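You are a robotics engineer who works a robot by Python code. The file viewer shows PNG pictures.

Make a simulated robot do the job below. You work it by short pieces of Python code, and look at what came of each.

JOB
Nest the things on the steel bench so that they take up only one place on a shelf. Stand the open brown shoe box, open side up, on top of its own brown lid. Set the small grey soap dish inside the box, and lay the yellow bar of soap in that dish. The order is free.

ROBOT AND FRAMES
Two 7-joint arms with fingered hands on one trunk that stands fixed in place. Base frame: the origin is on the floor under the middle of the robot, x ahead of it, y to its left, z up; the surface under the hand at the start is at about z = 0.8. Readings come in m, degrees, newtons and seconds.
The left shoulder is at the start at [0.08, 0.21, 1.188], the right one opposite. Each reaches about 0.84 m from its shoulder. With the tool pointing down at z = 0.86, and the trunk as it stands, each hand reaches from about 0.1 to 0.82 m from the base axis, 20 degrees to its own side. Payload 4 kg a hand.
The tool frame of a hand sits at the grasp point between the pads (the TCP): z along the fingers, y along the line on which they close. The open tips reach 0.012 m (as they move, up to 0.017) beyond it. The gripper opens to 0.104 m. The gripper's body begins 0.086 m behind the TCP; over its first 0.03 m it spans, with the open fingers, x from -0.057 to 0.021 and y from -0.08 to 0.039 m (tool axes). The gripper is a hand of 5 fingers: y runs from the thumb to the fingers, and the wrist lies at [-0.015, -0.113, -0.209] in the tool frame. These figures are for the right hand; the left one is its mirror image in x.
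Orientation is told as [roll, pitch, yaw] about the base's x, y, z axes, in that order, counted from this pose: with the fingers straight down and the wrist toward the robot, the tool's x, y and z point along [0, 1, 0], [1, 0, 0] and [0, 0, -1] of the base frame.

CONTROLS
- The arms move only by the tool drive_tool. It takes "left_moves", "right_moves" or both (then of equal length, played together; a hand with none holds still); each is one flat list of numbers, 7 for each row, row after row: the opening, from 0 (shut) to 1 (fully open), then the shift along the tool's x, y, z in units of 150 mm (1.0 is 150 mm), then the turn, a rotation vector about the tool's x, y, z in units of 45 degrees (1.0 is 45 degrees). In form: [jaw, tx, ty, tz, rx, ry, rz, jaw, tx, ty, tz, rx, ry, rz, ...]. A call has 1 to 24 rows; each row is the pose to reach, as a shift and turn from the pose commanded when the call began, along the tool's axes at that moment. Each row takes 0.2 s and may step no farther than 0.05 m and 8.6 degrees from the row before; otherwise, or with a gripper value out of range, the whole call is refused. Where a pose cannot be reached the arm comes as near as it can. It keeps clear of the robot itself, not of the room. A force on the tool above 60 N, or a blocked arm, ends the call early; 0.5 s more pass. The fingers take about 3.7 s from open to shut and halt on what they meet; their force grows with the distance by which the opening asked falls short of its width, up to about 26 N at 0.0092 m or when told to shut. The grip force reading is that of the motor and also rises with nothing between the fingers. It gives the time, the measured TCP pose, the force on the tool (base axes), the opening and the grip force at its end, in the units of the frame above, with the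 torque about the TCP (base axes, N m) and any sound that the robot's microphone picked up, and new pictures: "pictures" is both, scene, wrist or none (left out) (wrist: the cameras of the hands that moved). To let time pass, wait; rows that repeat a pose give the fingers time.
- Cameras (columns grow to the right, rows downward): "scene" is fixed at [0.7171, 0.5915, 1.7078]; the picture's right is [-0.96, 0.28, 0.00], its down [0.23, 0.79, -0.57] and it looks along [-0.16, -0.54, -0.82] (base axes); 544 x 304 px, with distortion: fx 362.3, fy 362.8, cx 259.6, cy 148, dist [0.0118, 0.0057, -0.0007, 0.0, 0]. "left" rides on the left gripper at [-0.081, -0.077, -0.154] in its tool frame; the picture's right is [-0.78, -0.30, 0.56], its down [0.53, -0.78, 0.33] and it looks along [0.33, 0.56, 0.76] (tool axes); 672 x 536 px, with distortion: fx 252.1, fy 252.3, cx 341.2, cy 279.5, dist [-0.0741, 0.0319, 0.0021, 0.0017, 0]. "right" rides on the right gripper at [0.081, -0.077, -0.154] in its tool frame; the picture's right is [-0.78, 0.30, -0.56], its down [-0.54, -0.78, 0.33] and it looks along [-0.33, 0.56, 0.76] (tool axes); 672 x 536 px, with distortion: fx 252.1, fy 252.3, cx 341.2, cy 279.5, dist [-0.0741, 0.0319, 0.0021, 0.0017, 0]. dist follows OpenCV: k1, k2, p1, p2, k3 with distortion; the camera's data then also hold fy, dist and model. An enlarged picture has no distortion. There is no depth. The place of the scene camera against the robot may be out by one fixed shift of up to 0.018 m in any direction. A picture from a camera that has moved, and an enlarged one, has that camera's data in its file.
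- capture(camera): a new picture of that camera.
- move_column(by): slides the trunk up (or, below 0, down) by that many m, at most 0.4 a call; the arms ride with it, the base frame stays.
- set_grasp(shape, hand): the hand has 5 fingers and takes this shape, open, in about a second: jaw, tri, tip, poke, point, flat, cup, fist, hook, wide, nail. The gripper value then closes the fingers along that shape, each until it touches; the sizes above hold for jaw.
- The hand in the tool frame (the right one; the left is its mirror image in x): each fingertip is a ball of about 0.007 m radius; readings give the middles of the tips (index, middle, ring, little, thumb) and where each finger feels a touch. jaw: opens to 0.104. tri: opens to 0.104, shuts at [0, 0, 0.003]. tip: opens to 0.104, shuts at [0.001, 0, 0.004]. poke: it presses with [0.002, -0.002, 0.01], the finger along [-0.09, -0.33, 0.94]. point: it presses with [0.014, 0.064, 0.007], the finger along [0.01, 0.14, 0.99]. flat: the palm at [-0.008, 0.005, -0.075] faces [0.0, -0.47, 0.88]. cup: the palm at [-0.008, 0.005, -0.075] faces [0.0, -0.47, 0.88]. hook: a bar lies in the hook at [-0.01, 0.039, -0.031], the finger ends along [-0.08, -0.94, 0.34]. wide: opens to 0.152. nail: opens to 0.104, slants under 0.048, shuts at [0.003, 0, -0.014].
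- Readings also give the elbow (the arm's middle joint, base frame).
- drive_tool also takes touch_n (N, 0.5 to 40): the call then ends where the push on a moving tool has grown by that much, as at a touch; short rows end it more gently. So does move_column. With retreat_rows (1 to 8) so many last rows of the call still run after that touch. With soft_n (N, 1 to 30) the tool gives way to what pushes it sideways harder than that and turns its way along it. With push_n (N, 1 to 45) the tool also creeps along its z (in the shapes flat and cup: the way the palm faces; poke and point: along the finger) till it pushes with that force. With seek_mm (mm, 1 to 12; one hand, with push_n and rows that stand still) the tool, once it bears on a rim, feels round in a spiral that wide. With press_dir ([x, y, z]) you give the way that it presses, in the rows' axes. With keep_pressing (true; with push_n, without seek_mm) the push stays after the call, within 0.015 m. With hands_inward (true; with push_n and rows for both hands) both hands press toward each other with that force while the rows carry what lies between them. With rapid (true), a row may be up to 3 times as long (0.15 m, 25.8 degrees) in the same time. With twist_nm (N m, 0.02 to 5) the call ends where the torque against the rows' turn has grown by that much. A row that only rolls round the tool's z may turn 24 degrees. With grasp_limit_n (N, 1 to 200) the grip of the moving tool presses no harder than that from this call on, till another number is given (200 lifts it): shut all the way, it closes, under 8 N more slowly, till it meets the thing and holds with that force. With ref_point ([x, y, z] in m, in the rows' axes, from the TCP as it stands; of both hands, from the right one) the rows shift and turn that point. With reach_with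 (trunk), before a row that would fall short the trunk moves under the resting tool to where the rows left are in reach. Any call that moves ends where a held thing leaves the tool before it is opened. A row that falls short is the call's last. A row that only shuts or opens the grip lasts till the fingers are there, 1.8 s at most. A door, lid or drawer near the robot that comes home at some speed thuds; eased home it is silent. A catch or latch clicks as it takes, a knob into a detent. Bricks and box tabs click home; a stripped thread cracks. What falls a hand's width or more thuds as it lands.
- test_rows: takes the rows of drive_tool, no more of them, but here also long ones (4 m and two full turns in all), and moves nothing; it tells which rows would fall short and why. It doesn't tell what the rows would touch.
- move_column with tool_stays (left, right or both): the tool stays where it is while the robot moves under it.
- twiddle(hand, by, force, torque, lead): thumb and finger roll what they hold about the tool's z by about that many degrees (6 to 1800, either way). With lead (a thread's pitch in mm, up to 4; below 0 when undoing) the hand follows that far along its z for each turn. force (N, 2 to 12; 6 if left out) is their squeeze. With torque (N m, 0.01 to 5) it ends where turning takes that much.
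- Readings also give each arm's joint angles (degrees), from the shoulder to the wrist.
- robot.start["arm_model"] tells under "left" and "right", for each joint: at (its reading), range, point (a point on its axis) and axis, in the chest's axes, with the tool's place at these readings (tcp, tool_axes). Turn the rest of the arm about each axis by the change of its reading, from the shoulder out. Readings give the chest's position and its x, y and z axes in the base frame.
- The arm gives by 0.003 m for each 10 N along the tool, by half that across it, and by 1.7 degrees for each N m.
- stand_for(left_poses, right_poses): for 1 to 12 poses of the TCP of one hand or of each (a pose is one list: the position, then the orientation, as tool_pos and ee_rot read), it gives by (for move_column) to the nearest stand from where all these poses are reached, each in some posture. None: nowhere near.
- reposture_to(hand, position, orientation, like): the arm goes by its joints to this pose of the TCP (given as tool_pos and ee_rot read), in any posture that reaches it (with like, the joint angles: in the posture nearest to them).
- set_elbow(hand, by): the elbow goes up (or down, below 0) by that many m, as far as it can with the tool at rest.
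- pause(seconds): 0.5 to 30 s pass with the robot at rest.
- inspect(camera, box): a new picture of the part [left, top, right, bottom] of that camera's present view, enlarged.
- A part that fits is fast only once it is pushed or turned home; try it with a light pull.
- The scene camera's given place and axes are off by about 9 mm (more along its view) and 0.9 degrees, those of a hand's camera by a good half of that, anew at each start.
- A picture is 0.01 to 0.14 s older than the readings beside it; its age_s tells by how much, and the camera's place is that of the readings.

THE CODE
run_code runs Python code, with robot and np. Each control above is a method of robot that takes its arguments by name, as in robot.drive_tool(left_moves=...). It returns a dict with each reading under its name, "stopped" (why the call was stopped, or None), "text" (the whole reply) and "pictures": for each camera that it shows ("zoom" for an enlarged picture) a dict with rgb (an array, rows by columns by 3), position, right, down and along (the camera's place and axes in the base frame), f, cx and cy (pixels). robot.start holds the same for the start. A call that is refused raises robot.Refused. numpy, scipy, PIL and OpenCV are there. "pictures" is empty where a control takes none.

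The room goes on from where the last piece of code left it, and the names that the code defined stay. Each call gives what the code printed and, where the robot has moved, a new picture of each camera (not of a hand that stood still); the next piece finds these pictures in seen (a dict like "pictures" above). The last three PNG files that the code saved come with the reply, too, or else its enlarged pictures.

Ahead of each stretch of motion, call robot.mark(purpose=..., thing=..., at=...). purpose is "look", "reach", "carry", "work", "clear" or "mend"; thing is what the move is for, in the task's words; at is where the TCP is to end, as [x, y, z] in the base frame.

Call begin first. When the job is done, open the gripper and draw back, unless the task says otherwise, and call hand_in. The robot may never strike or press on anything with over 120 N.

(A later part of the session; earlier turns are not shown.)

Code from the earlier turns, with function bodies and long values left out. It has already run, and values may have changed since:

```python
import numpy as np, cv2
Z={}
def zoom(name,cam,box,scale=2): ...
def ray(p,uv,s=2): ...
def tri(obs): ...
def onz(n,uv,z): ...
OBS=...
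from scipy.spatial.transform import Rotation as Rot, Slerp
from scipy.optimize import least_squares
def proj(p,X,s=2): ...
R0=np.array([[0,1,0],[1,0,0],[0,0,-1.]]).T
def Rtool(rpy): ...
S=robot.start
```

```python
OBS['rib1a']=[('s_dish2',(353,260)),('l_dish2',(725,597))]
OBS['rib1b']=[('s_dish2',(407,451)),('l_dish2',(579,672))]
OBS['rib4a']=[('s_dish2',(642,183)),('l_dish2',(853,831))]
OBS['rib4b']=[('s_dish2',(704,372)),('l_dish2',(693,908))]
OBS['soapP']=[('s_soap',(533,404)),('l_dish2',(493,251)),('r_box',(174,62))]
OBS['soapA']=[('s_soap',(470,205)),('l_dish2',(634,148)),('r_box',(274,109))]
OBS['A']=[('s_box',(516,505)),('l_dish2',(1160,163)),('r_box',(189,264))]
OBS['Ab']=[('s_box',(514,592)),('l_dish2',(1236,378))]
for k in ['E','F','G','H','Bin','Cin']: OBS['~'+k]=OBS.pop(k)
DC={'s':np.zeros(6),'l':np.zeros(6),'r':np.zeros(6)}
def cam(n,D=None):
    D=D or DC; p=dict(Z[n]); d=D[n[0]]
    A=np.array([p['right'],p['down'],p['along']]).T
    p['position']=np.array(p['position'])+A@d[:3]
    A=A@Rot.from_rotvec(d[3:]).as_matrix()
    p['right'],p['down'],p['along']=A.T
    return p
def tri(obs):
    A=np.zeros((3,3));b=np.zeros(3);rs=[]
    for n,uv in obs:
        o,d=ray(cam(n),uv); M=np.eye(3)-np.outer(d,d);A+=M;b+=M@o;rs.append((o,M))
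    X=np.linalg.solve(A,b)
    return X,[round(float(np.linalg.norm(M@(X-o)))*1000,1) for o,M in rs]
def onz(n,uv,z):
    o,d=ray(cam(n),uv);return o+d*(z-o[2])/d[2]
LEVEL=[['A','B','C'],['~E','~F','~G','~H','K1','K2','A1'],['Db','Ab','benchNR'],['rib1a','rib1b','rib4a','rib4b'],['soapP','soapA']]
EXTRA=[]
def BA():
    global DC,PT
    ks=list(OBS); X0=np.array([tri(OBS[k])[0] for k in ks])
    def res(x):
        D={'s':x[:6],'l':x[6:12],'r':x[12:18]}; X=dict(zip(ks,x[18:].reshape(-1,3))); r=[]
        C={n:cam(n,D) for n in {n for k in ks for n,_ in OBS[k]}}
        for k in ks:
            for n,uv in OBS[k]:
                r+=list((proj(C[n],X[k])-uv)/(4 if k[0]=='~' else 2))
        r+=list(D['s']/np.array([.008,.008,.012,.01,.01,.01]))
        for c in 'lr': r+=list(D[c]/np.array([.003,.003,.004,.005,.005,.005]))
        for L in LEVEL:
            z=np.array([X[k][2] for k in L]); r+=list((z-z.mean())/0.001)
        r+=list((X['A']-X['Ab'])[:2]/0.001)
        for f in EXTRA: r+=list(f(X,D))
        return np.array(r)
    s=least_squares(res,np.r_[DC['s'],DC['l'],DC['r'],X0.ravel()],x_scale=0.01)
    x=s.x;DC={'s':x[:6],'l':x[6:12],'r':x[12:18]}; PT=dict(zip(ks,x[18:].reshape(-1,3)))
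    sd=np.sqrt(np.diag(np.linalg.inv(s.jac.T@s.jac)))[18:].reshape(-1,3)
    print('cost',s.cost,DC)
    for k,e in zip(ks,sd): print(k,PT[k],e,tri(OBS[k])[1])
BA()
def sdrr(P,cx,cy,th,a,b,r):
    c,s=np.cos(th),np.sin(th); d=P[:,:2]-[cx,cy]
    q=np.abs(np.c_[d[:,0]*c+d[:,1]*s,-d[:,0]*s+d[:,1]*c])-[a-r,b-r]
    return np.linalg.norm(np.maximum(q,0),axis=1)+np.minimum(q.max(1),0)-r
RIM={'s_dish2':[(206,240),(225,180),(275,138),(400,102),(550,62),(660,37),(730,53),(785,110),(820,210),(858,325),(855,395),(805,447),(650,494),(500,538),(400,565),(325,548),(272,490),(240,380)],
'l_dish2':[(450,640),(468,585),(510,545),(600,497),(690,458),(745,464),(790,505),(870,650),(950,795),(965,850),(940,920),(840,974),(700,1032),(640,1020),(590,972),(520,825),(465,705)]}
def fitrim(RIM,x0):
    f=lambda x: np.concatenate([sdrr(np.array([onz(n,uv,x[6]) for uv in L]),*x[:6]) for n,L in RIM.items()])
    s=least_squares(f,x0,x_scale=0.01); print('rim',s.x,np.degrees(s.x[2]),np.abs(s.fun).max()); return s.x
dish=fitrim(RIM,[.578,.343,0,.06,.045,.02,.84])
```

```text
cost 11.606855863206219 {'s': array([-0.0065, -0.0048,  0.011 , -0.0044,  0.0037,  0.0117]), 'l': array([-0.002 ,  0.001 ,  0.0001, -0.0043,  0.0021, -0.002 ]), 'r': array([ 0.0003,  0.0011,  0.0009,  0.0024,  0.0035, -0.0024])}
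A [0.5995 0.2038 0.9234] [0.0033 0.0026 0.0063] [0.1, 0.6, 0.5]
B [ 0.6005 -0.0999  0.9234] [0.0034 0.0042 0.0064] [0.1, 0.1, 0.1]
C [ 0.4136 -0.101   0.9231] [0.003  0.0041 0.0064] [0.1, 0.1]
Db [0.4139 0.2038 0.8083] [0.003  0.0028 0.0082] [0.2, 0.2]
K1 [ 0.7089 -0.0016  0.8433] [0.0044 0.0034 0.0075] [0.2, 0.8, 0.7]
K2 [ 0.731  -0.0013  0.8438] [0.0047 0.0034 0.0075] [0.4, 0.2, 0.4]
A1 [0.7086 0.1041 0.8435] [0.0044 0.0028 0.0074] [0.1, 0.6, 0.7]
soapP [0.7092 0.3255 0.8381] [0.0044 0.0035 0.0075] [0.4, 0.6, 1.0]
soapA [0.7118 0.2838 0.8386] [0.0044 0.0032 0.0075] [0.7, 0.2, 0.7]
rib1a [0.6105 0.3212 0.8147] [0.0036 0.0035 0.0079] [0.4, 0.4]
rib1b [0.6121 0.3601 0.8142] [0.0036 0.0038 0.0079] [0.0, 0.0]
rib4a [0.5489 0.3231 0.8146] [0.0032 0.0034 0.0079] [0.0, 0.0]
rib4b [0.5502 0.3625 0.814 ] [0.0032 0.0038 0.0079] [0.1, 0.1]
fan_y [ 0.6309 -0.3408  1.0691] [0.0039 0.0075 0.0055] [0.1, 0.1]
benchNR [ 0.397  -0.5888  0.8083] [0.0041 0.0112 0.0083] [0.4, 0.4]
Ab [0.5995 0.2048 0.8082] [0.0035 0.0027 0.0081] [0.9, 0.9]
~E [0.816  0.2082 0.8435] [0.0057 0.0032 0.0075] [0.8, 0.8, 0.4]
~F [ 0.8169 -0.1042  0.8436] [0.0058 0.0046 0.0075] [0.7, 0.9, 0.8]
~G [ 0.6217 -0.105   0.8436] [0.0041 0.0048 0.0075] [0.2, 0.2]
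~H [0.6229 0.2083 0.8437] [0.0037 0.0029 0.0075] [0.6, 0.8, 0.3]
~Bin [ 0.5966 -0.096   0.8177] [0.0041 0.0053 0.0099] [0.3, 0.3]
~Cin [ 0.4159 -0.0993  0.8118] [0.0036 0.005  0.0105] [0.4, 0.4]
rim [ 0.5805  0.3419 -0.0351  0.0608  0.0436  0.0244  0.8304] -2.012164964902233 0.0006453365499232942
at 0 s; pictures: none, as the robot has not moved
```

```python
def soap_contour(n):
    im=Z[n]['rgb']; hsv=cv2.cvtColor(im,cv2.COLOR_RGB2HSV)
    m=((hsv[...,0]>=21)&(hsv[...,0]<=34)&(hsv[...,1]>(115 if n=='r_box' else 70))&(hsv[...,2]>90)).astype(np.uint8)
    m=cv2.morphologyEx(m,cv2.MORPH_OPEN,np.ones((3,3),np.uint8))
    cs,_=cv2.findContours(m,cv2.RETR_EXTERNAL,cv2.CHAIN_APPROX_NONE)
    c0=proj(cam(n),SOAPC,1)
    c=max(cs,key=lambda c:cv2.pointPolygonTest(cv2.convexHull(c),tuple(map(float,c0)),True))
    return cv2.convexHull(c)[:,0].astype(float)
def soap_pts(x):
    cx,cy,th,a,b,r,zc,h,e=x
    t=np.linspace(0,2*np.pi,96,endpoint=False)+0.001; out=[]
    for ph in np.linspace(-np.pi/2,np.pi/2,24):
        rr=r-e+e*np.cos(ph); z=zc+np.sign(ph)*(h-e)+e*np.sin(ph)
        u=np.sign(np.cos(t))*(a-r)+rr*np.cos(t); v=np.sign(np.sin(t))*(b-r)+rr*np.sin(t)
        out.append(np.c_[cx+u*np.cos(th)-v*np.sin(th),cy+u*np.sin(th)+v*np.cos(th),0*u+z])
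    return np.vstack(out)
DIRS=np.array([[np.cos(a),np.sin(a)] for a in np.linspace(0,2*np.pi,72,endpoint=False)])
def fitsoap(ns,x0,zb=None):
    H={n:(soap_contour(n)@DIRS.T).max(0)+0.3 for n in ns}
    def f(x):
        P=soap_pts(x); r=[(proj(cam(n),P,1)@DIRS.T).max(0)-H[n] for n in ns]
        if zb: r.append([(x[6]-x[7]-zb)/0.0005])
        return np.concatenate(r)
    s=least_squares(f,x0,x_scale=0.01,loss='soft_l1'); print('soap',s.x,np.degrees(s.x[2]),np.abs(s.fun).max(),s.fun.std()); return s.x
SOAPC=[.71,.305,.825]
soap=fitsoap(['s_dish','l_dish2','r_box'],[.71,.305,1.65,.042,.027,.02,.823,.015,.011],0.808)
print(robot.stand_for(left_poses=[[.71,.305,.825,0,0,4],[.58,.342,.83,0,0,-92],[.505,.05,.83,0,0,-90],[.505,.05,.98,0,0,-90],[.505,.204,.9,0,0,-90],[.72,.204,.95,0,0,-90],[.72,.204,1.02,0,0,-90]],right_poses=[[.505,-.1,.9,0,0,90],[.72,-.1,.95,0,0,90],[.72,-.1,1.02,0,0,90]])['text'])
```

```text
soap [0.7108 0.3045 1.6937 0.0428 0.0262 0.0215 0.8246 0.0162 0.0136] 97.04003322031403 3.7709462163364265 1.1313527270716426
by: None
at 0 s; pictures: scene
```

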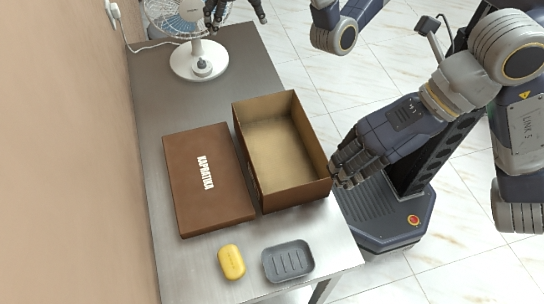

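```python
for p in [[.71,.305,.825,0,0,4],[.58,.342,.83,0,0,-92],[.58,.342,.83,0,0,88],[.505,.05,.83,0,0,-90],[.505,.05,.98,0,0,-90],[.505,.204,.9,0,0,-90],[.72,.204,.95,0,0,-90],[.72,.204,1.02,0,0,-90]]:
    print(p,robot.stand_for(left_poses=[p])['text'])
for p in [[.505,-.1,.9,0,0,90],[.72,-.1,.95,0,0,90],[.72,-.1,1.02,0,0,90]]:
    print(p,robot.stand_for(right_poses=[p])['text'])
AM=robot.start['arm_model']
CH=np.array(S['chest position']); CA=np.array(S['chest axes']).T
def fk(h,q,dz=0):
    m=AM[h]; R=np.eye(3); t=np.zeros(3); pts=[]
    for i in range(7):
        p=np.array(m['point'][i]); a=np.array(m['axis'][i]); a=a/np.linalg.norm(a)
        pts.append(R@p+t)
        Ri=Rot.from_rotvec(a*np.radians(q[i]-m['at'][i])).as_matrix()
        t=R@(p-Ri@p)+t; R=R@Ri
    o=CH+[0,0,dz]
    return CA@(R@np.array(m['tcp'])+t)+o, CA@R@np.array(m['tool_axes']).T, np.array(pts)@CA.T+o
def ik(h,P,R,q0,dz=0,w=0.0002):
    rg=np.array(AM[h]['range']); q0=np.clip(q0,rg[:,0]+.1,rg[:,1]-.1)
    def f(q):
        p,r,_=fk(h,q,dz); return np.r_[(p-P)*100,Rot.from_matrix(r@R.T).as_rotvec()*30,(q-q0)*w]
    s=least_squares(f,q0,bounds=(rg[:,0],rg[:,1]),max_nfev=60); return s.x,np.linalg.norm(s.fun[:6])
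print(fk('left',S['left_joint angles']))
```

```text
[0.71, 0.305, 0.825, 0, 0, 4] by: -0.1
[0.58, 0.342, 0.83, 0, 0, -92] by: None
[0.58, 0.342, 0.83, 0, 0, 88] by: -0.1
[0.505, 0.05, 0.83, 0, 0, -90] by: 0.0
[0.505, 0.05, 0.98, 0, 0, -90] by: 0.0
[0.505, 0.204, 0.9, 0, 0, -90] by: 0.0
[0.72, 0.204, 0.95, 0, 0, -90] by: None
[0.72, 0.204, 1.02, 0, 0, -90] by: None
[0.505, -0.1, 0.9, 0, 0, 90] by: 0.0
[0.72, -0.1, 0.95, 0, 0, 90] by: None
[0.72, -0.1, 1.02, 0, 0, 90] by: None
(array([0.4687, 0.3329, 1.2174]), array([[-0.0002,  1.    ,  0.0014],
       [ 1.    ,  0.0003, -0.0011],
       [-0.0011,  0.0014, -1.    ]]), array([[0.0797, 0.2099, 1.2578],
       [0.0797, 0.2098, 1.1878],
       [0.1312, 0.2837, 1.1881],
       [0.2427, 0.462 , 1.1719],
       [0.2706, 0.4146, 1.2529],
       [0.355 , 0.3481, 1.4264],
       [0.3971, 0.3481, 1.3705]]))
at 0 s; pictures: scene
```

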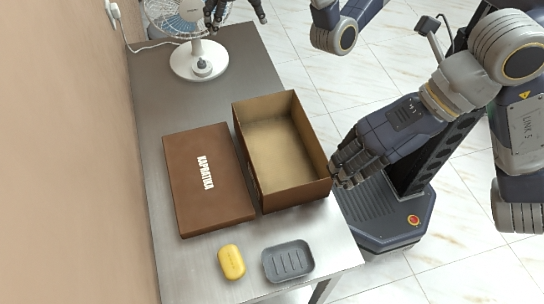

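```python
def Ry(a): return Rot.from_euler('y',a,degrees=True).as_matrix()
def Rz(a): return Rot.from_euler('z',a,degrees=True).as_matrix()
def ori(yaw,fwd=0): return Ry(-fwd)@Rz(yaw)@R0
def rpy(R): return Rot.from_matrix(R@R0.T).as_euler('xyz',degrees=True)
def follow(h,q,P,R,wps,dz,n=8,verbose=True):
    q=np.array(q,float)
    for P1,R1 in wps:
        P1=np.array(P1); sl=Slerp([0,1],Rot.from_matrix([R,R1])); em=0
        for s in np.linspace(0,1,n+1)[1:]:
            q,e=ik(h,P+(P1-P)*s,sl(s).as_matrix(),q,dz,w=0.002); em=max(em,e)
        P,R=P1,R1; pts=fk(h,q,dz)[2]
        if verbose: print(P1,rpy(R1).round(0),'q',q.round(0),'err %.2f'%em,'elbow',pts[3].round(2),'d %.3f'%np.linalg.norm(pts[5]-pts[1]))
    return q
for dz in (0,-0.1):
  for yaw,fw in ((-92,0),(-92,10),(88,0)):
    print('---',dz,yaw,fw)
    follow('left',S['left_joint angles'],np.array(S['left_tool_pos'])+[0,0,dz],ori(0),[([.71,.305,.826],ori(7)),([.58,.342,.82],ori(yaw,fw)),([.55,.3,.97],ori(yaw,fw)),([.505,.05,.97],ori(yaw,fw)),([.505,.05,.825],ori(yaw,fw)),([.505,.204,.9],ori(-90,35)),([.72,.204,.95],ori(-90,35))],dz)
  follow('right',S['right_joint angles'],np.array(S['right_tool_pos'])+[0,0,dz],ori(0),[([.505,-.1,.9],ori(90,35)),([.72,-.1,.95],ori(90,35))],dz)
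```

```text
--- 0 -92 0
[0.71  0.305 0.826] [0. 0. 7.] q [ 29.  61. -57.  42.  38. -52.  16.] err 0.00 elbow [0.3  0.35 1.03] d 0.547
[0.58  0.342 0.82 ] [  0.   0. -92.] q [  28.   72.  -48.    8.   80.  -94. -117.] err 0.00 elbow [0.32 0.36 1.08] d 0.596
[0.55 0.3  0.97] [  0.   0. -92.] q [  40.   71.  -45.   49.   84. -108.  -86.] err 0.00 elbow [0.29 0.4  1.08] d 0.530
[0.505 0.05  0.97 ] [  0.   0. -92.] q [ 22.  62. -50.  76.  79. -94. -50.] err 0.00 elbow [0.31 0.32 1.03] d 0.447
[0.505 0.05  0.825] [  0.   0. -92.] q [ 24.  48. -56.  69.  72. -81. -64.] err 0.00 elbow [0.27 0.31 0.98] d 0.473
[0.505 0.204 0.9  ] [ 35.   0. -90.] q [ 61.  33. -56. 101.  65. -81. -91.] err 0.00 elbow [0.14 0.35 0.93] d 0.352
[0.72  0.204 0.95 ] [ 35.   0. -90.] q [  26.   68.  -43.   42.   79.  -69. -104.] err 0.00 elbow [0.32 0.34 1.06] d 0.547
--- 0 -92 10
[0.71  0.305 0.826] [0. 0. 7.] q [ 29.  61. -57.  42.  38. -52.  16.] err 0.00 elbow [0.3  0.35 1.03] d 0.547
[0.58  0.342 0.82 ] [ 10.   0. -92.] q [  40.   63.  -52.   33.   83.  -88. -112.] err 0.00 elbow [0.27 0.39 1.04] d 0.564
[0.55 0.3  0.97] [ 10.   0. -92.] q [  47.   68.  -49.   61.   86. -100.  -87.] err 0.00 elbow [0.26 0.42 1.06] d 0.496
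[0.505 0.05  0.97 ] [ 10.   0. -92.] q [ 28.  61. -56.  86.  77. -86. -50.] err 0.00 elbow [0.3  0.34 1.03] d 0.411
[0.505 0.05  0.825] [ 10.   0. -92.] q [ 31.  45. -65.  79.  68. -73. -64.] err 0.00 elbow [0.25 0.33 0.97] d 0.438
[0.505 0.204 0.9  ] [ 35.   0. -90.] q [ 65.  37. -64. 101.  68. -76. -89.] err 0.00 elbow [0.14 0.38 0.94] d 0.352
[0.72  0.204 0.95 ] [ 35.   0. -90.] q [  27.   70.  -49.   42.   84.  -67. -104.] err 0.00 elbow [0.32 0.35 1.07] d 0.547
--- 0 88 0
[0.71  0.305 0.826] [0. 0. 7.] q [ 29.  61. -57.  42.  38. -52.  16.] err 0.00 elbow [0.3  0.35 1.03] d 0.547
[0.58  0.342 0.82 ] [ 0.  0. 88.] q [  26.   52.  -53.   57.    2. -102.   99.] err 0.00 elbow [0.28 0.32 0.99] d 0.507
[0.55 0.3  0.97] [ 0.  0. 88.] q [  34.   84.  -85.   75.   52. -115.  120.] err 0.00 elbow [0.31 0.39 1.16] d 0.452
[0.505 0.05  0.97 ] [ 0.  0. 88.] q [  -3.   96. -102.   63.   83. -115.  150.] err 0.00 elbow [0.38 0.21 1.22] d 0.490
[0.505 0.05  0.825] [ 0.  0. 88.] q [  -7.   81. -110.   55.   76. -101.  153.] err 0.00 elbow [0.38 0.19 1.14] d 0.513
[0.505 0.204 0.9  ] [ 35.   0. -90.] q [  64.   95. -119.  101.  -44.   19.   75.] err 0.00 elbow [0.19 0.49 1.23] d 0.352
[0.72  0.204 0.95 ] [ 35.   0. -90.] q [  32.   89. -105.   42.  -35.   49.   67.] err 0.00 elbow [0.32 0.38 1.19] d 0.546
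[ 0.505 -0.1    0.9  ] [-35.   0.  90.] q [-21.  21.  26. 105.  32. -93. -97.] err 0.00 elbow [ 0.16 -0.17  0.9 ] d 0.335
[ 0.72 -0.1   0.95] [-35.   0.  90.] q [  -8.   62.   21.   46.   23.  -80. -108.] err 0.00 elbow [ 0.33 -0.17  1.03] d 0.536
--- -0.1 -92 0
[0.71  0.305 0.826] [0. 0. 7.] q [ 31.  69. -55.  50.  41. -65.  17.] err 0.00 elbow [0.31 0.37 0.97] d 0.527
[0.58  0.342 0.82 ] [  0.   0. -92.] q [  34.   76.  -48.   25.   82. -103. -103.] err 0.00 elbow [0.31 0.38 1.  ] d 0.577
[0.55 0.3  0.97] [  0.   0. -92.] q [  38.   83.  -42.   46.   89. -115.  -79.] err 0.00 elbow [0.31 0.4  1.04] d 0.538
[0.505 0.05  0.97 ] [  0.   0. -92.] q [  20.   75.  -45.   74.   87. -100.  -43.] err 0.00 elbow [0.34 0.32 1.  ] d 0.456
[0.505 0.05  0.825] [  0.   0. -92.] q [ 24.  58. -54.  75.  78. -89. -54.] err 0.00 elbow [0.3  0.32 0.92] d 0.450
[0.505 0.204 0.9  ] [ 35.   0. -90.] q [ 55.  48. -49. 105.  73. -87. -76.] err 0.00 elbow [0.19 0.39 0.88] d 0.335
[0.72  0.204 0.95 ] [ 35.   0. -90.] q [ 25.  78. -41.  42.  80. -77. -97.] err 0.00 elbow [0.34 0.35 1.01] d 0.545
--- -0.1 -92 10
[0.71  0.305 0.826] [0. 0. 7.] q [ 31.  69. -55.  50.  41. -65.  17.] err 0.00 elbow [0.31 0.37 0.97] d 0.527
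[0.58  0.342 0.82 ] [ 10.   0. -92.] q [  43.   69.  -49.   43.   84.  -97. -102.] err 0.00 elbow [0.27 0.41 0.97] d 0.544
[0.55 0.3  0.97] [ 10.   0. -92.] q [  44.   79.  -44.   58.   91. -108.  -80.] err 0.00 elbow [0.28 0.42 1.02] d 0.505
[0.505 0.05  0.97 ] [ 10.   0. -92.] q [ 25.  75. -50.  84.  86. -93. -43.] err 0.00 elbow [0.33 0.34 1.  ] d 0.421
[0.505 0.05  0.825] [ 10.   0. -92.] q [ 30.  56. -60.  85.  75. -82. -54.] err 0.00 elbow [0.28 0.35 0.91] d 0.414
[0.505 0.204 0.9  ] [ 35.   0. -90.] q [ 58.  51. -54. 105.  76. -83. -75.] err 0.00 elbow [0.18 0.41 0.89] d 0.335
[0.72  0.204 0.95 ] [ 35.   0. -90.] q [ 26.  79. -46.  42.  84. -75. -96.] err 0.00 elbow [0.34 0.35 1.02] d 0.545
--- -0.1 88 0
[0.71  0.305 0.826] [0. 0. 7.] q [ 31.  69. -55.  50.  41. -65.  17.] err 0.00 elbow [0.31 0.37 0.97] d 0.527
[0.58  0.342 0.82 ] [ 0.  0. 88.] q [  28.   62.  -54.   65.    9. -114.   96.] err 0.00 elbow [0.3  0.35 0.93] d 0.485
[0.55 0.3  0.97] [ 0.  0. 88.] q [  34.  104.  -90.   72.   71. -115.  118.] err 0.00 elbow [0.31 0.39 1.16] d 0.461
[0.505 0.05  0.97 ] [ 0.  0. 88.] q [  -6.  115. -113.   61.  102. -115.  144.] err 0.00 elbow [0.35 0.2  1.22] d 0.498
[0.505 0.05  0.825] [ 0.  0. 88.] q [  -7.  100. -119.   62.   96. -102.  152.] err 0.00 elbow [0.37 0.19 1.15] d 0.492
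[0.505 0.204 0.9  ] [ 35.   0. -90.] q [  64.  117. -115.  105.  -14.   23.   64.] err 0.00 elbow [0.18 0.46 1.23] d 0.335
[0.72  0.204 0.95 ] [ 35.   0. -90.] q [  30.  106. -120.   42.  -14.   53.   67.] err 0.00 elbow [0.32 0.37 1.18] d 0.545
[ 0.505 -0.1    0.9  ] [-35.   0.  90.] q [ -19.   37.   25.  109.   27. -111.  -90.] err 0.00 elbow [ 0.23 -0.15  0.84] d 0.318
[ 0.72 -0.1   0.95] [-35.   0.  90.] q [  -7.   72.   19.   47.   21.  -88. -101.] err 0.00 elbow [ 0.36 -0.17  0.98] d 0.534
at 0 s; pictures: none, as the robot has not moved
```

```python
ST=dict(robot.start)
def upd(r):
    for k,v in r.items():
        if k!='pictures': ST[k]=v
    return r
def pose(h): return np.array(ST[h+'_tool_pos'],float),Rtool(ST[h+'_ee_rot'])
def torows(h,tr,base=None):
    P,R=base or pose(h); out=[]
    for p,r,j in tr:
        out+=[float(j),*map(float,R.T@(np.array(p)-P)/0.15),*map(float,Rot.from_matrix(R.T@r).as_rotvec(degrees=True)/45)]
    return out
def show(r,hs=('left',)):
    print('t',r['t'],'stopped',r['stopped'],'chest',r.get('chest position'),{k:v for k,v in r.items() if 'sound' in k})
    for h in hs:
        print({k[len(h)+1:]:v for k,v in r.items() if k.startswith(h+'_')})
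for fw in (4,6,8,10):
    Rd=Rz(-2)@ori(-90,fw); Rs=Rz(99)@Rd
    tr=[([.71,.305,.89],Rs,.77),([.71,.305,.826],Rs,.77),([.70,.31,.87],Rs,.5),([.58,.342,.875],Rd,.5),([.58,.342,.82],Rd,.5),([.57,.33,.97],Rd,.5),([.505,.05,.97],Rd,.5),([.505,.05,.825],Rd,.5),([.505,.05,.96],Rd,.5),([.505,.204,.96],ori(-90,35),.5),([.505,.204,.9],ori(-90,35),.5),([.72,.204,.95],ori(-90,35),.5),([.70,.204,1.02],ori(-90,35),.5)]
    print(fw,robot.test_rows(left_moves=torows('left',tr))['text'])
tr=[([.505,-.1,.96],ori(90,35),.5),([.505,-.1,.9],ori(90,35),.5),([.72,-.1,.95],ori(90,35),.5),([.70,-.1,1.02],ori(90,35),.5)]
print(robot.test_rows(right_moves=torows('right',tr))['text'])
```

```text
4 every row is in reach
left fingertips at the last pose, as now bent (base frame): [[0.696, 0.146, 1.014], [0.711, 0.145, 1.023], [0.722, 0.144, 1.037], [0.724, 0.147, 1.061], [0.7, 0.263, 1.019]]
6 every row is in reach
left fingertips at the last pose, as now bent (base frame): [[0.696, 0.146, 1.014], [0.711, 0.145, 1.023], [0.722, 0.144, 1.037], [0.724, 0.147, 1.061], [0.7, 0.263, 1.019]]
8 every row is in reach
left fingertips at the last pose, as now bent (base frame): [[0.696, 0.146, 1.014], [0.711, 0.145, 1.023], [0.722, 0.144, 1.037], [0.724, 0.147, 1.061], [0.7, 0.263, 1.019]]
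10 every row is in reach
left fingertips at the last pose, as now bent (base frame): [[0.696, 0.146, 1.014], [0.711, 0.145, 1.023], [0.722, 0.144, 1.037], [0.724, 0.147, 1.061], [0.7, 0.263, 1.019]]
every row is in reach
right fingertips at the last pose, as now bent (base frame): [[0.695, -0.043, 1.014], [0.709, -0.042, 1.023], [0.721, -0.042, 1.036], [0.722, -0.044, 1.06], [0.699, -0.16, 1.018]]
at 0 s; pictures: scene
```

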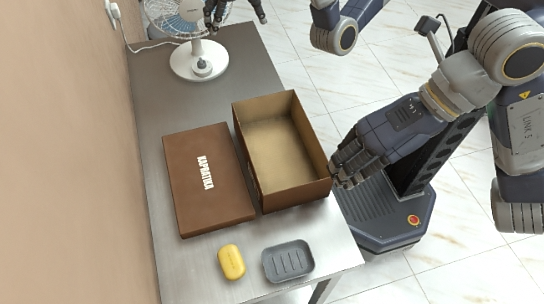

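```python
from math import comb
def bez(C,m=400):
    C=np.array(C,float);n=len(C)-1;t=np.linspace(0,1,m)[:,None]
    return sum(comb(n,i)*t**i*(1-t)**(n-i)*C[i] for i in range(n+1))
def ease(n,a=0.3):
    t=np.linspace(0,1,1001); v=np.minimum(1,np.minimum(t,1-t)/a); v=np.sin(v*np.pi/2); s=np.cumsum(v); s=(s-s[0])/(s[-1]-s[0])
    return np.interp(np.arange(1,n+1)/n,t,s)
def win(s,a,b):
    if a==0 and b==1: return s
    u=np.clip((s-a)/(b-a),0,1); return 0.5*u+0.5*u*u*(3-2*u)
def traj(curve,Ra,Rb,ja,jb,n,rw=(0,1),jw=(0,1)):
    L=np.r_[0,np.cumsum(np.linalg.norm(np.diff(curve,axis=0),axis=1))]; L/=L[-1]
    sl=Slerp([0,1],Rot.from_matrix([Ra,Rb]))
    return [(np.array([np.interp(s,L,curve[:,k]) for k in range(3)]),sl(float(np.clip(win(s,*rw),0,1))).as_matrix(),ja+(jb-ja)*win(s,*jw)) for s in ease(n)]
def steps(h,tr):
    P,R=pose(h); a=b=0
    for p,r,j in tr:
        a=max(a,np.linalg.norm(p-P)); b=max(b,np.degrees(Rot.from_matrix(R.T@r).magnitude())); P,R=p,r
    return round(a,4),round(b,2)
Rd=Rz(-2)@ori(-90,7); Rs=Rz(99)@Rd
P,R=pose('left')
tgt=np.array([.7108,.3045,.885])-0.006*Rs[:,0]
tr=traj(bez([P,[.66,.31,1.08],[tgt[0],tgt[1],.98],tgt]),R,Rs,.76,.76,14)
print(steps('left',tr))
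robot.mark(purpose='reach',thing='yellow bar of soap',at=[.711,.299,.826])
r=upd(robot.drive_tool(left_moves=torows('left',tr)));show(r)
```

```text
(np.float64(0.039), np.float64(0.91))
t 4.0 stopped None chest [0.004, 0.0015, 1.1877] {}
{'tool_pos': [0.7089, 0.2992, 0.8864], 'ee_rot': [7.0, -0.2, 6.8], 'contact_force': [-0.2, 0.3, 0.5], 'torque': [0.03, -0.03, 0.03], 'opening': 0.0809, 'grasp_force': 0.1, 'shape': 'jaw', 'fingertips': [[-0.0064, 0.0462, 0.0047], [0.0114, 0.0464, 0.0038], [0.0271, 0.0478, 0.0004], [0.0432, 0.0483, -0.0155], [0.0001, -0.0474, 0.0032]], 'joint angles': [30.9, 69.6, -68.9, 50.4, 39.6, -60.2, 25.0], 'elbow': [0.3097, 0.3685, 1.0749]}
at 4 s; pictures: scene, left
```

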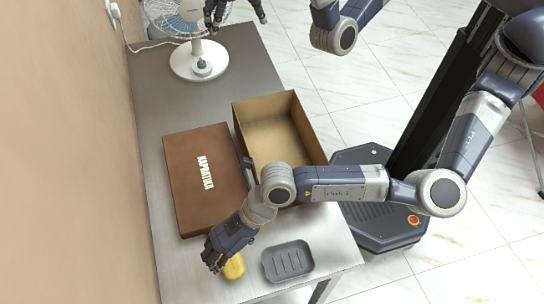

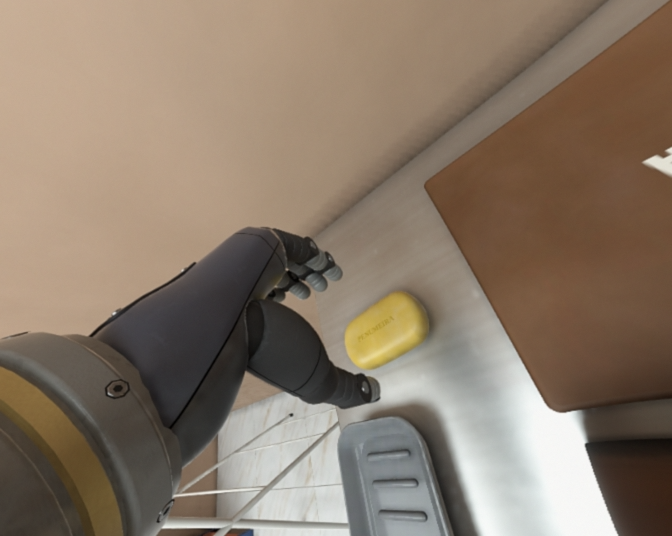

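```python
ST1=dict(ST)
zoom('l2_soap','left',[270,230,470,420])
zoom('l2_dish','left',[310,390,490,536])
zoom('s2_hand','scene',[175,215,295,285])
def tips(h,st=None):
    st=st or ST
    return np.array(st[h+'_tool_pos'])+np.array(st[h+'_fingertips'])@Rtool(st[h+'_ee_rot']).T
print(proj(cam('l2_soap'),tips('left')),proj(cam('s2_hand'),tips('left')))
for k in ['soapP','soapA']: print(k,proj(cam('l2_soap'),PT[k]))
for k in ['rib1a','rib1b']: print(k,proj(cam('l2_dish'),PT[k]))
```

```text
l2_soap (538, 672, 3) 695.8 254.1 139.4
l2_dish (538, 672, 3) 877.9 125.3 -389.1
s2_hand (307, 544, 3) 1594.8 380.1 -294.4
[[478.5308 251.7328]
 [387.616  309.7047]
 [298.5777 347.6216]
 [153.671  368.4251]
 [655.3194 892.1125]] [[326.9636 374.7117]
 [347.6945 434.1189]
 [360.3893 485.8107]
 [370.2674 519.353 ]
 [670.3521 251.5702]]
soapP [587.4042 628.1681]
soapA [787.7844 516.7821]
rib1a [709.5618 507.1888]
rib1b [438.6934 526.7778]
at 4 s; pictures: l2_soap.png, l2_dish.png, s2_hand.png
```

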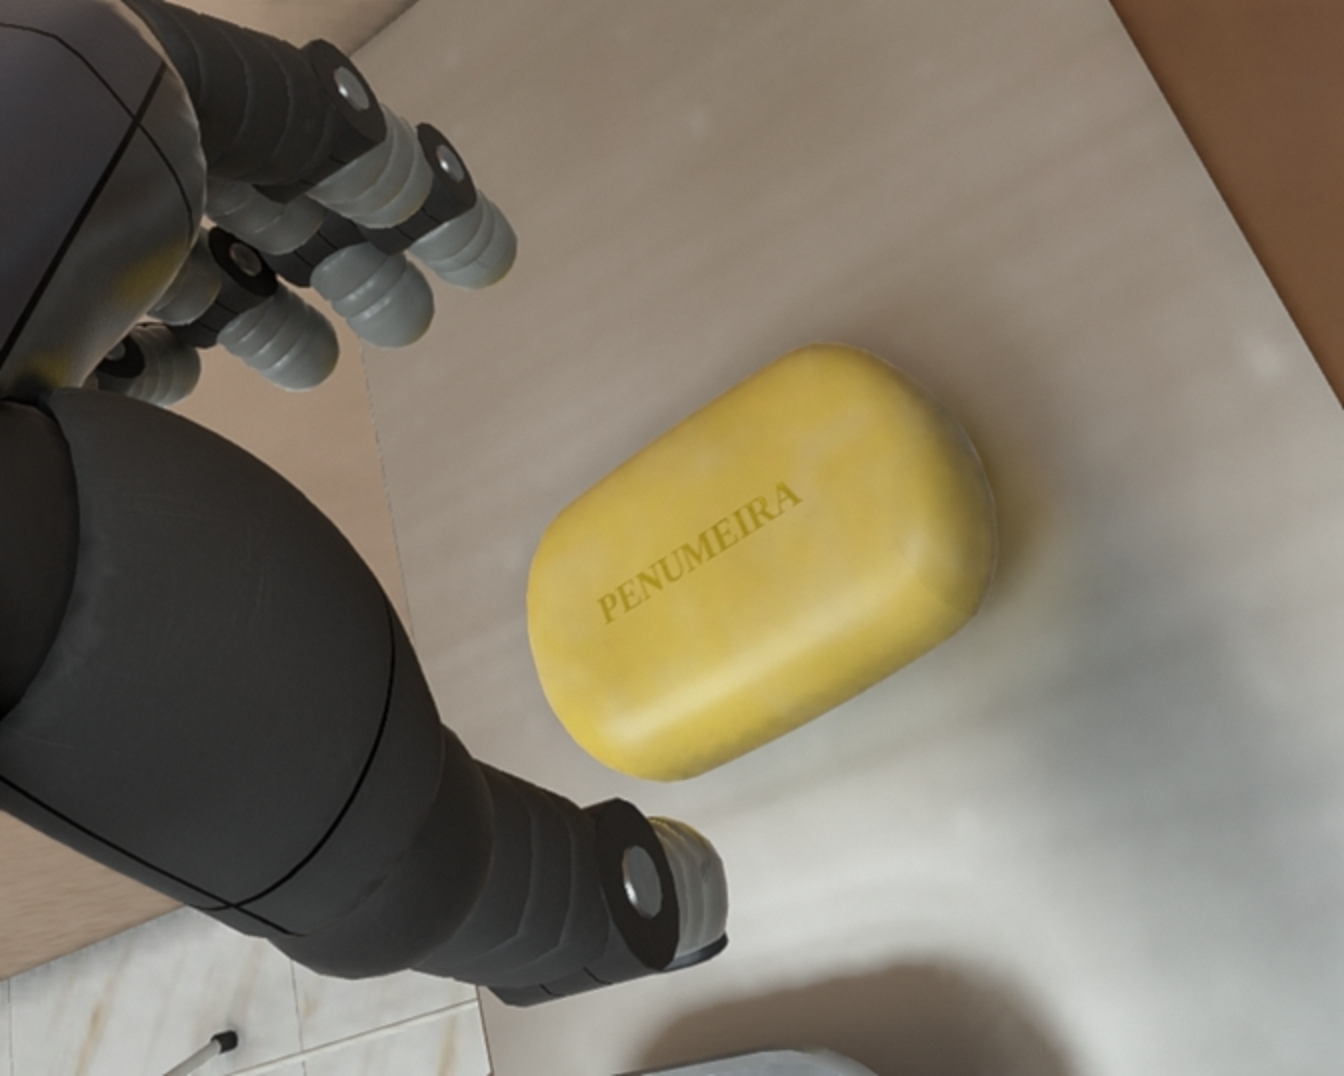

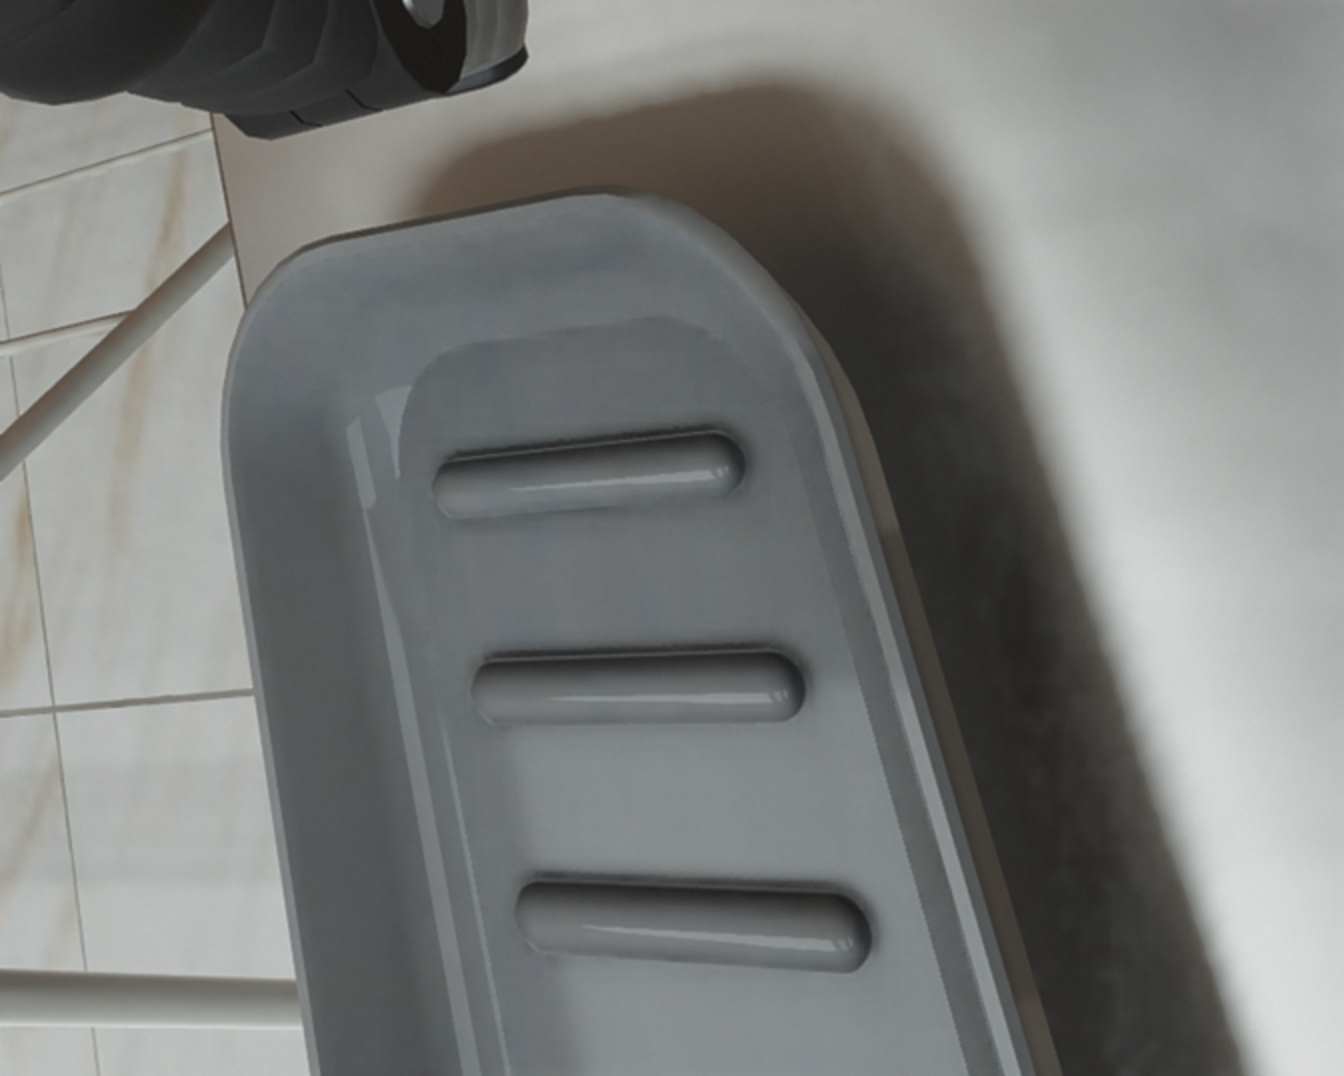

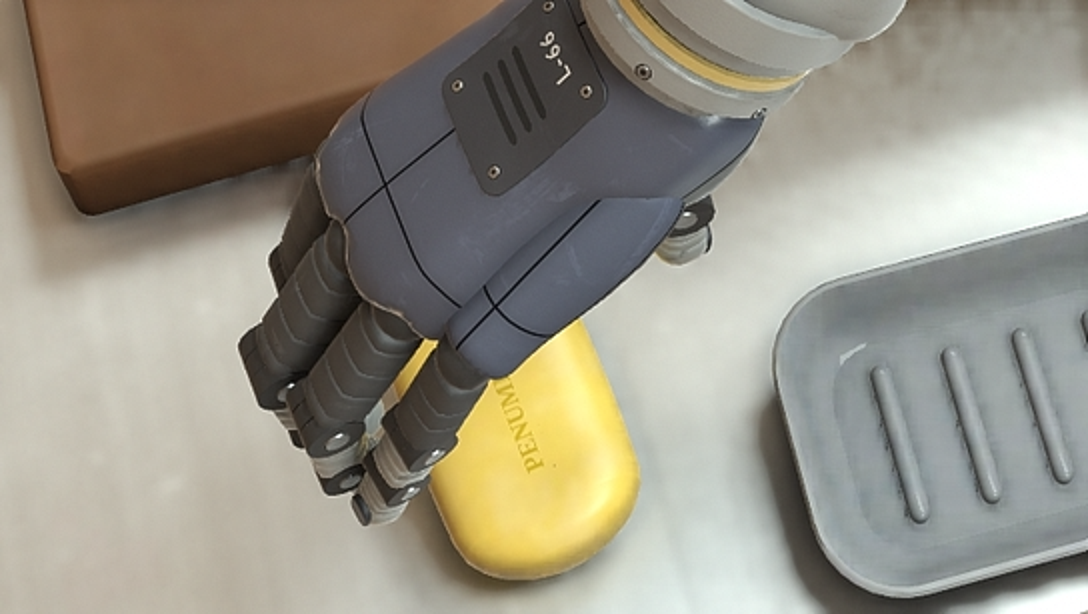

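```python
OBS['soapP'].append(('l2_soap',(605,611)));OBS['soapA'].append(('l2_soap',(801,498)))
OBS['rib1a'].append(('l2_dish',(714,463)));OBS['rib1b'].append(('l2_dish',(459,489)))
T1=tips('left',ST1)
def ex1(X,D):
    a=(proj(cam('l2_soap',D),T1[:3])-[(478,249),(391,306),(297,347)]).ravel()/5
    b=(proj(cam('s2_hand',D),T1[4])-(683,240))/6
    return np.r_[a,b]
EXTRA=[ex1]
BA()
RIM['l2_dish']=[(313,1060),(275,830),(240,610),(220,420),(240,320),(300,248),(450,212),(600,186),(700,210),(790,300),(850,450),(920,690),(1010,990)]
dish=fitrim(RIM,dish)
soap=fitsoap(['s_dish','l_dish2','r_box','l2_soap'],soap,PT['Ab'][2])
soap2=fitsoap(['s_dish','l_dish2','r_box','l2_soap'],soap)
```

```text
cost 16.068779441166733 {'s': array([-0.0091, -0.0032,  0.0044, -0.0046,  0.0036,  0.0117]), 'l': array([-0.0021,  0.0014, -0.    , -0.004 ,  0.002 , -0.0019]), 'r': array([ 0.0019,  0.0019,  0.0026,  0.0024,  0.0053, -0.0028])}
A [0.6018 0.2033 0.9177] [0.001  0.0009 0.0016] [0.1, 0.5, 0.5]
B [ 0.6029 -0.1042  0.9178] [0.0017 0.0016 0.0019] [0.1, 0.0, 0.1]
C [ 0.4137 -0.1051  0.9175] [0.0017 0.002  0.002 ] [0.1, 0.1]
Db [0.4139 0.2033 0.8012] [0.0013 0.0014 0.0023] [0.2, 0.2]
K1 [ 0.7127 -0.0047  0.8366] [0.0016 0.0013 0.002 ] [0.2, 0.7, 0.7]
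K2 [ 0.7351 -0.0044  0.8371] [0.0016 0.0013 0.002 ] [0.4, 0.2, 0.4]
A1 [0.7124 0.1023 0.8367] [0.0014 0.0011 0.0019] [0.1, 0.6, 0.7]
soapP [0.713  0.3264 0.8308] [0.0008 0.0009 0.0012] [0.3, 0.7, 1.1, 0.1]
soapA [0.7158 0.2842 0.8315] [0.0008 0.0009 0.0013] [0.8, 0.1, 0.8, 0.2]
rib1a [0.6132 0.3226 0.8085] [0.0009 0.0009 0.0012] [0.4, 0.5, 0.4]
rib1b [0.6144 0.3615 0.807 ] [0.0009 0.001  0.0012] [0.1, 0.2, 0.3]
rib4a [0.5507 0.3242 0.8077] [0.001  0.001  0.0014] [0.0, 0.0]
rib4b [0.552  0.3641 0.8071] [0.001  0.001  0.0014] [0.1, 0.1]
fan_y [ 0.6337 -0.3483  1.0652] [0.0024 0.0043 0.0034] [0.1, 0.1]
benchNR [ 0.3967 -0.5999  0.801 ] [0.003  0.0045 0.0025] [0.3, 0.3]
Ab [0.6019 0.2043 0.801 ] [0.0011 0.001  0.0022] [0.9, 0.9]
~E [0.8212 0.2078 0.8368] [0.0019 0.0016 0.002 ] [0.9, 0.8, 0.4]
~F [ 0.8221 -0.1087  0.8368] [0.0025 0.002  0.0021] [0.8, 1.0, 0.9]
~G [ 0.6244 -0.1094  0.8368] [0.0024 0.0026 0.0021] [0.3, 0.3]
~H [0.6257 0.2078 0.837 ] [0.0016 0.0014 0.002 ] [0.7, 0.9, 0.3]
~Bin [ 0.5989 -0.1004  0.8106] [0.0026 0.0038 0.0067] [0.4, 0.4]
~Cin [ 0.4162 -0.1035  0.805 ] [0.0026 0.0034 0.0074] [0.5, 0.5]
rim [ 0.5827  0.3431 -0.0335  0.0617  0.0442  0.0246  0.8235] -1.9219083882576493 0.0007995143414186029
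soap [0.7145 0.3052 1.6903 0.0432 0.0263 0.0215 0.8168 0.0149 0.0111] 96.84588923315079 13.713711439090844 2.6779505493790747
soap [0.7145 0.3052 1.6888 0.043  0.0262 0.0215 0.817  0.0103 0.0045] 96.76357784494755 14.049750652887155 2.694257686970598
at 4 s; pictures: none, as the robot has not moved
```

```python
a,b=onz('l2_soap',(604,625),.831),onz('l2_soap',(801,498),.831); print(a,b,np.degrees(np.arctan2(*(a-b)[[1,0]])))
P,R=pose('left')
Rs=Rz(98.6)@Rd
tgt=np.array([.7151,.3003,.822])
tr=traj(bez([P,[tgt[0],tgt[1],.86],tgt]),R,Rs,.66,.66,6)
print(steps('left',tr))
robot.mark(purpose='reach',thing='yellow bar of soap',at=tgt.tolist())
r=upd(robot.drive_tool(left_moves=torows('left',tr+[(tgt,Rs,0.0)]),grasp_limit_n=10));show(r)
zoom('l3','left',[270,230,470,420])
```

```text
[0.7106 0.3271 0.831 ] [0.7161 0.2843 0.831 ] 97.32374373135119
(np.float64(0.0138), np.float64(0.06))
t 8.1 stopped None chest [0.0039, 0.002, 1.1888] {}
{'tool_pos': [0.7172, 0.3004, 0.8219], 'ee_rot': [7.1, 0.0, 6.8], 'contact_force': [-0.2, -1.0, -0.2], 'torque': [0.03, 0.01, -0.03], 'opening': 0.0002, 'grasp_force': 2.9, 'shape': 'jaw', 'fingertips': [[-0.0065, 0.0031, 0.0038], [0.0111, 0.0019, 0.0038], [0.0275, 0.0035, -0.0004], [0.0432, 0.0065, -0.0114], [0.0, -0.0059, 0.003]], 'joint angles': [27.0, 65.7, -70.6, 40.3, 39.0, -50.5, 24.1], 'elbow': [0.3134, 0.349, 1.0582]}
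l3 (538, 672, 3) 695.8 254.1 139.4
at 8 s; pictures: scene, left, l3.png
```

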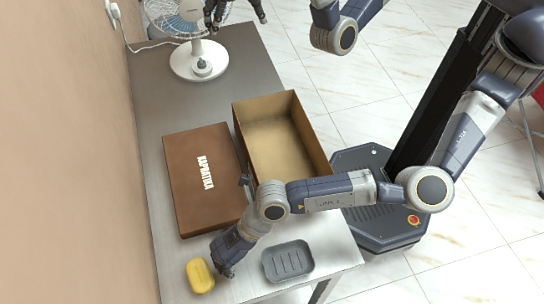

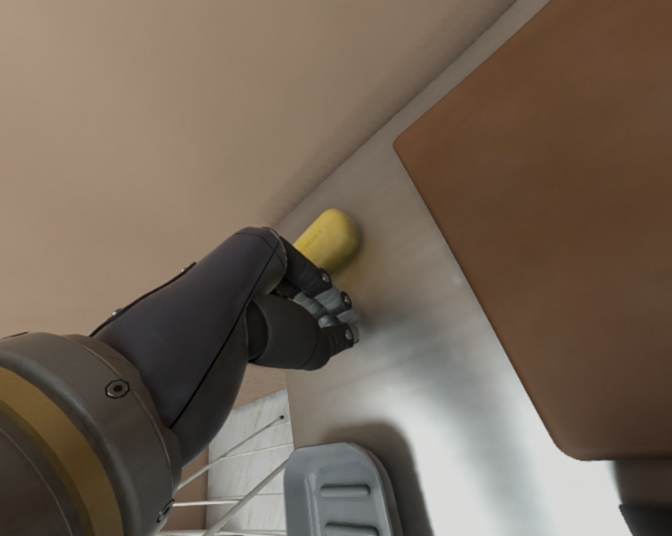

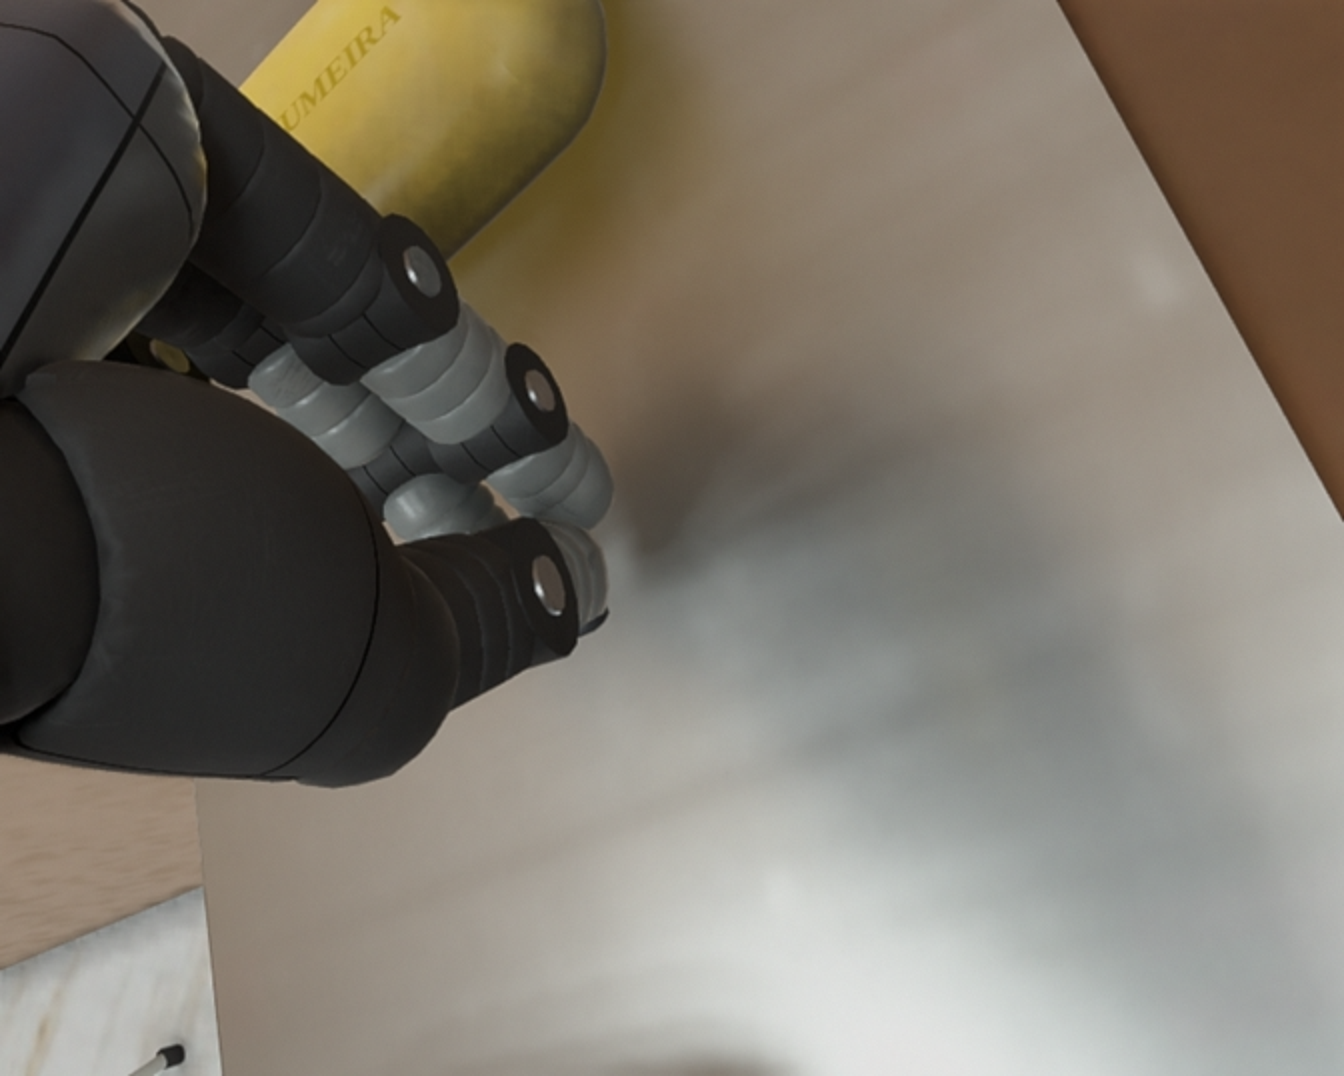

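```python
print(r['text'])
zoom('s3_soap','scene',[160,240,270,302])
zoom('l3_soap','left',[260,180,400,300])
zoom('s3_all','scene',[140,90,400,304])
```

```text
t: 8.1
left_tool_pos: [0.7172, 0.3004, 0.8219]
left_ee_rot: [7.1, 0.0, 6.8]
left_contact_force: [-0.2, -1.0, -0.2]
left_torque: [0.03, 0.01, -0.03]
left_opening: 0.0002
left_grasp_force: 2.9
left_shape: jaw
left_fingertips: [[-0.0065, 0.0031, 0.0038], [0.0111, 0.0019, 0.0038], [0.0275, 0.0035, -0.0004], [0.0432, 0.0065, -0.0114], [0.0, -0.0059, 0.003]]
left_joint angles: [27.0, 65.7, -70.6, 40.3, 39.0, -50.5, 24.1]
left_elbow: [0.3134, 0.349, 1.0582]
right_tool_pos: [0.5767, -0.0864, 1.1881]
right_ee_rot: [-0.1, 0.1, 0.0]
right_contact_force: [-0.1, -0.2, -0.2]
right_torque: [0.03, -0.04, -0.02]
right_opening: 0.1039
right_grasp_force: 0.1
right_shape: jaw
right_fingertips: [[0.006, 0.0582, 0.0033], [-0.0111, 0.0595, 0.0037], [-0.0284, 0.059, 0.0002], [-0.043, 0.0569, -0.0193], [-0.0003, -0.0596, 0.0022]]
right_joint angles: [-27.8, 81.5, 17.0, 76.8, -32.0, -115.6, -5.4]
right_elbow: [0.3368, -0.0661, 1.1257]
left joints allow a turn about the tool's z of: [40.0, -50.0]
trunk travel left (down, up): [-0.563, 0.277]
chest position: [0.0039, 0.002, 1.1888]
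chest axes: [[1.0, 0.0, -0.0035], [0.0, 1.0, -0.001], [0.0035, 0.001, 1.0]]
s3_soap (307, 544, 3) 1793.4 492.3 -453.9
l3_soap (538, 672, 3) 1108.9 387.3 446.9
s3_all (307, 544, 3) 521.4 256.9 83.2
at 8 s; pictures: s3_soap.png, l3_soap.png, s3_all.png
```

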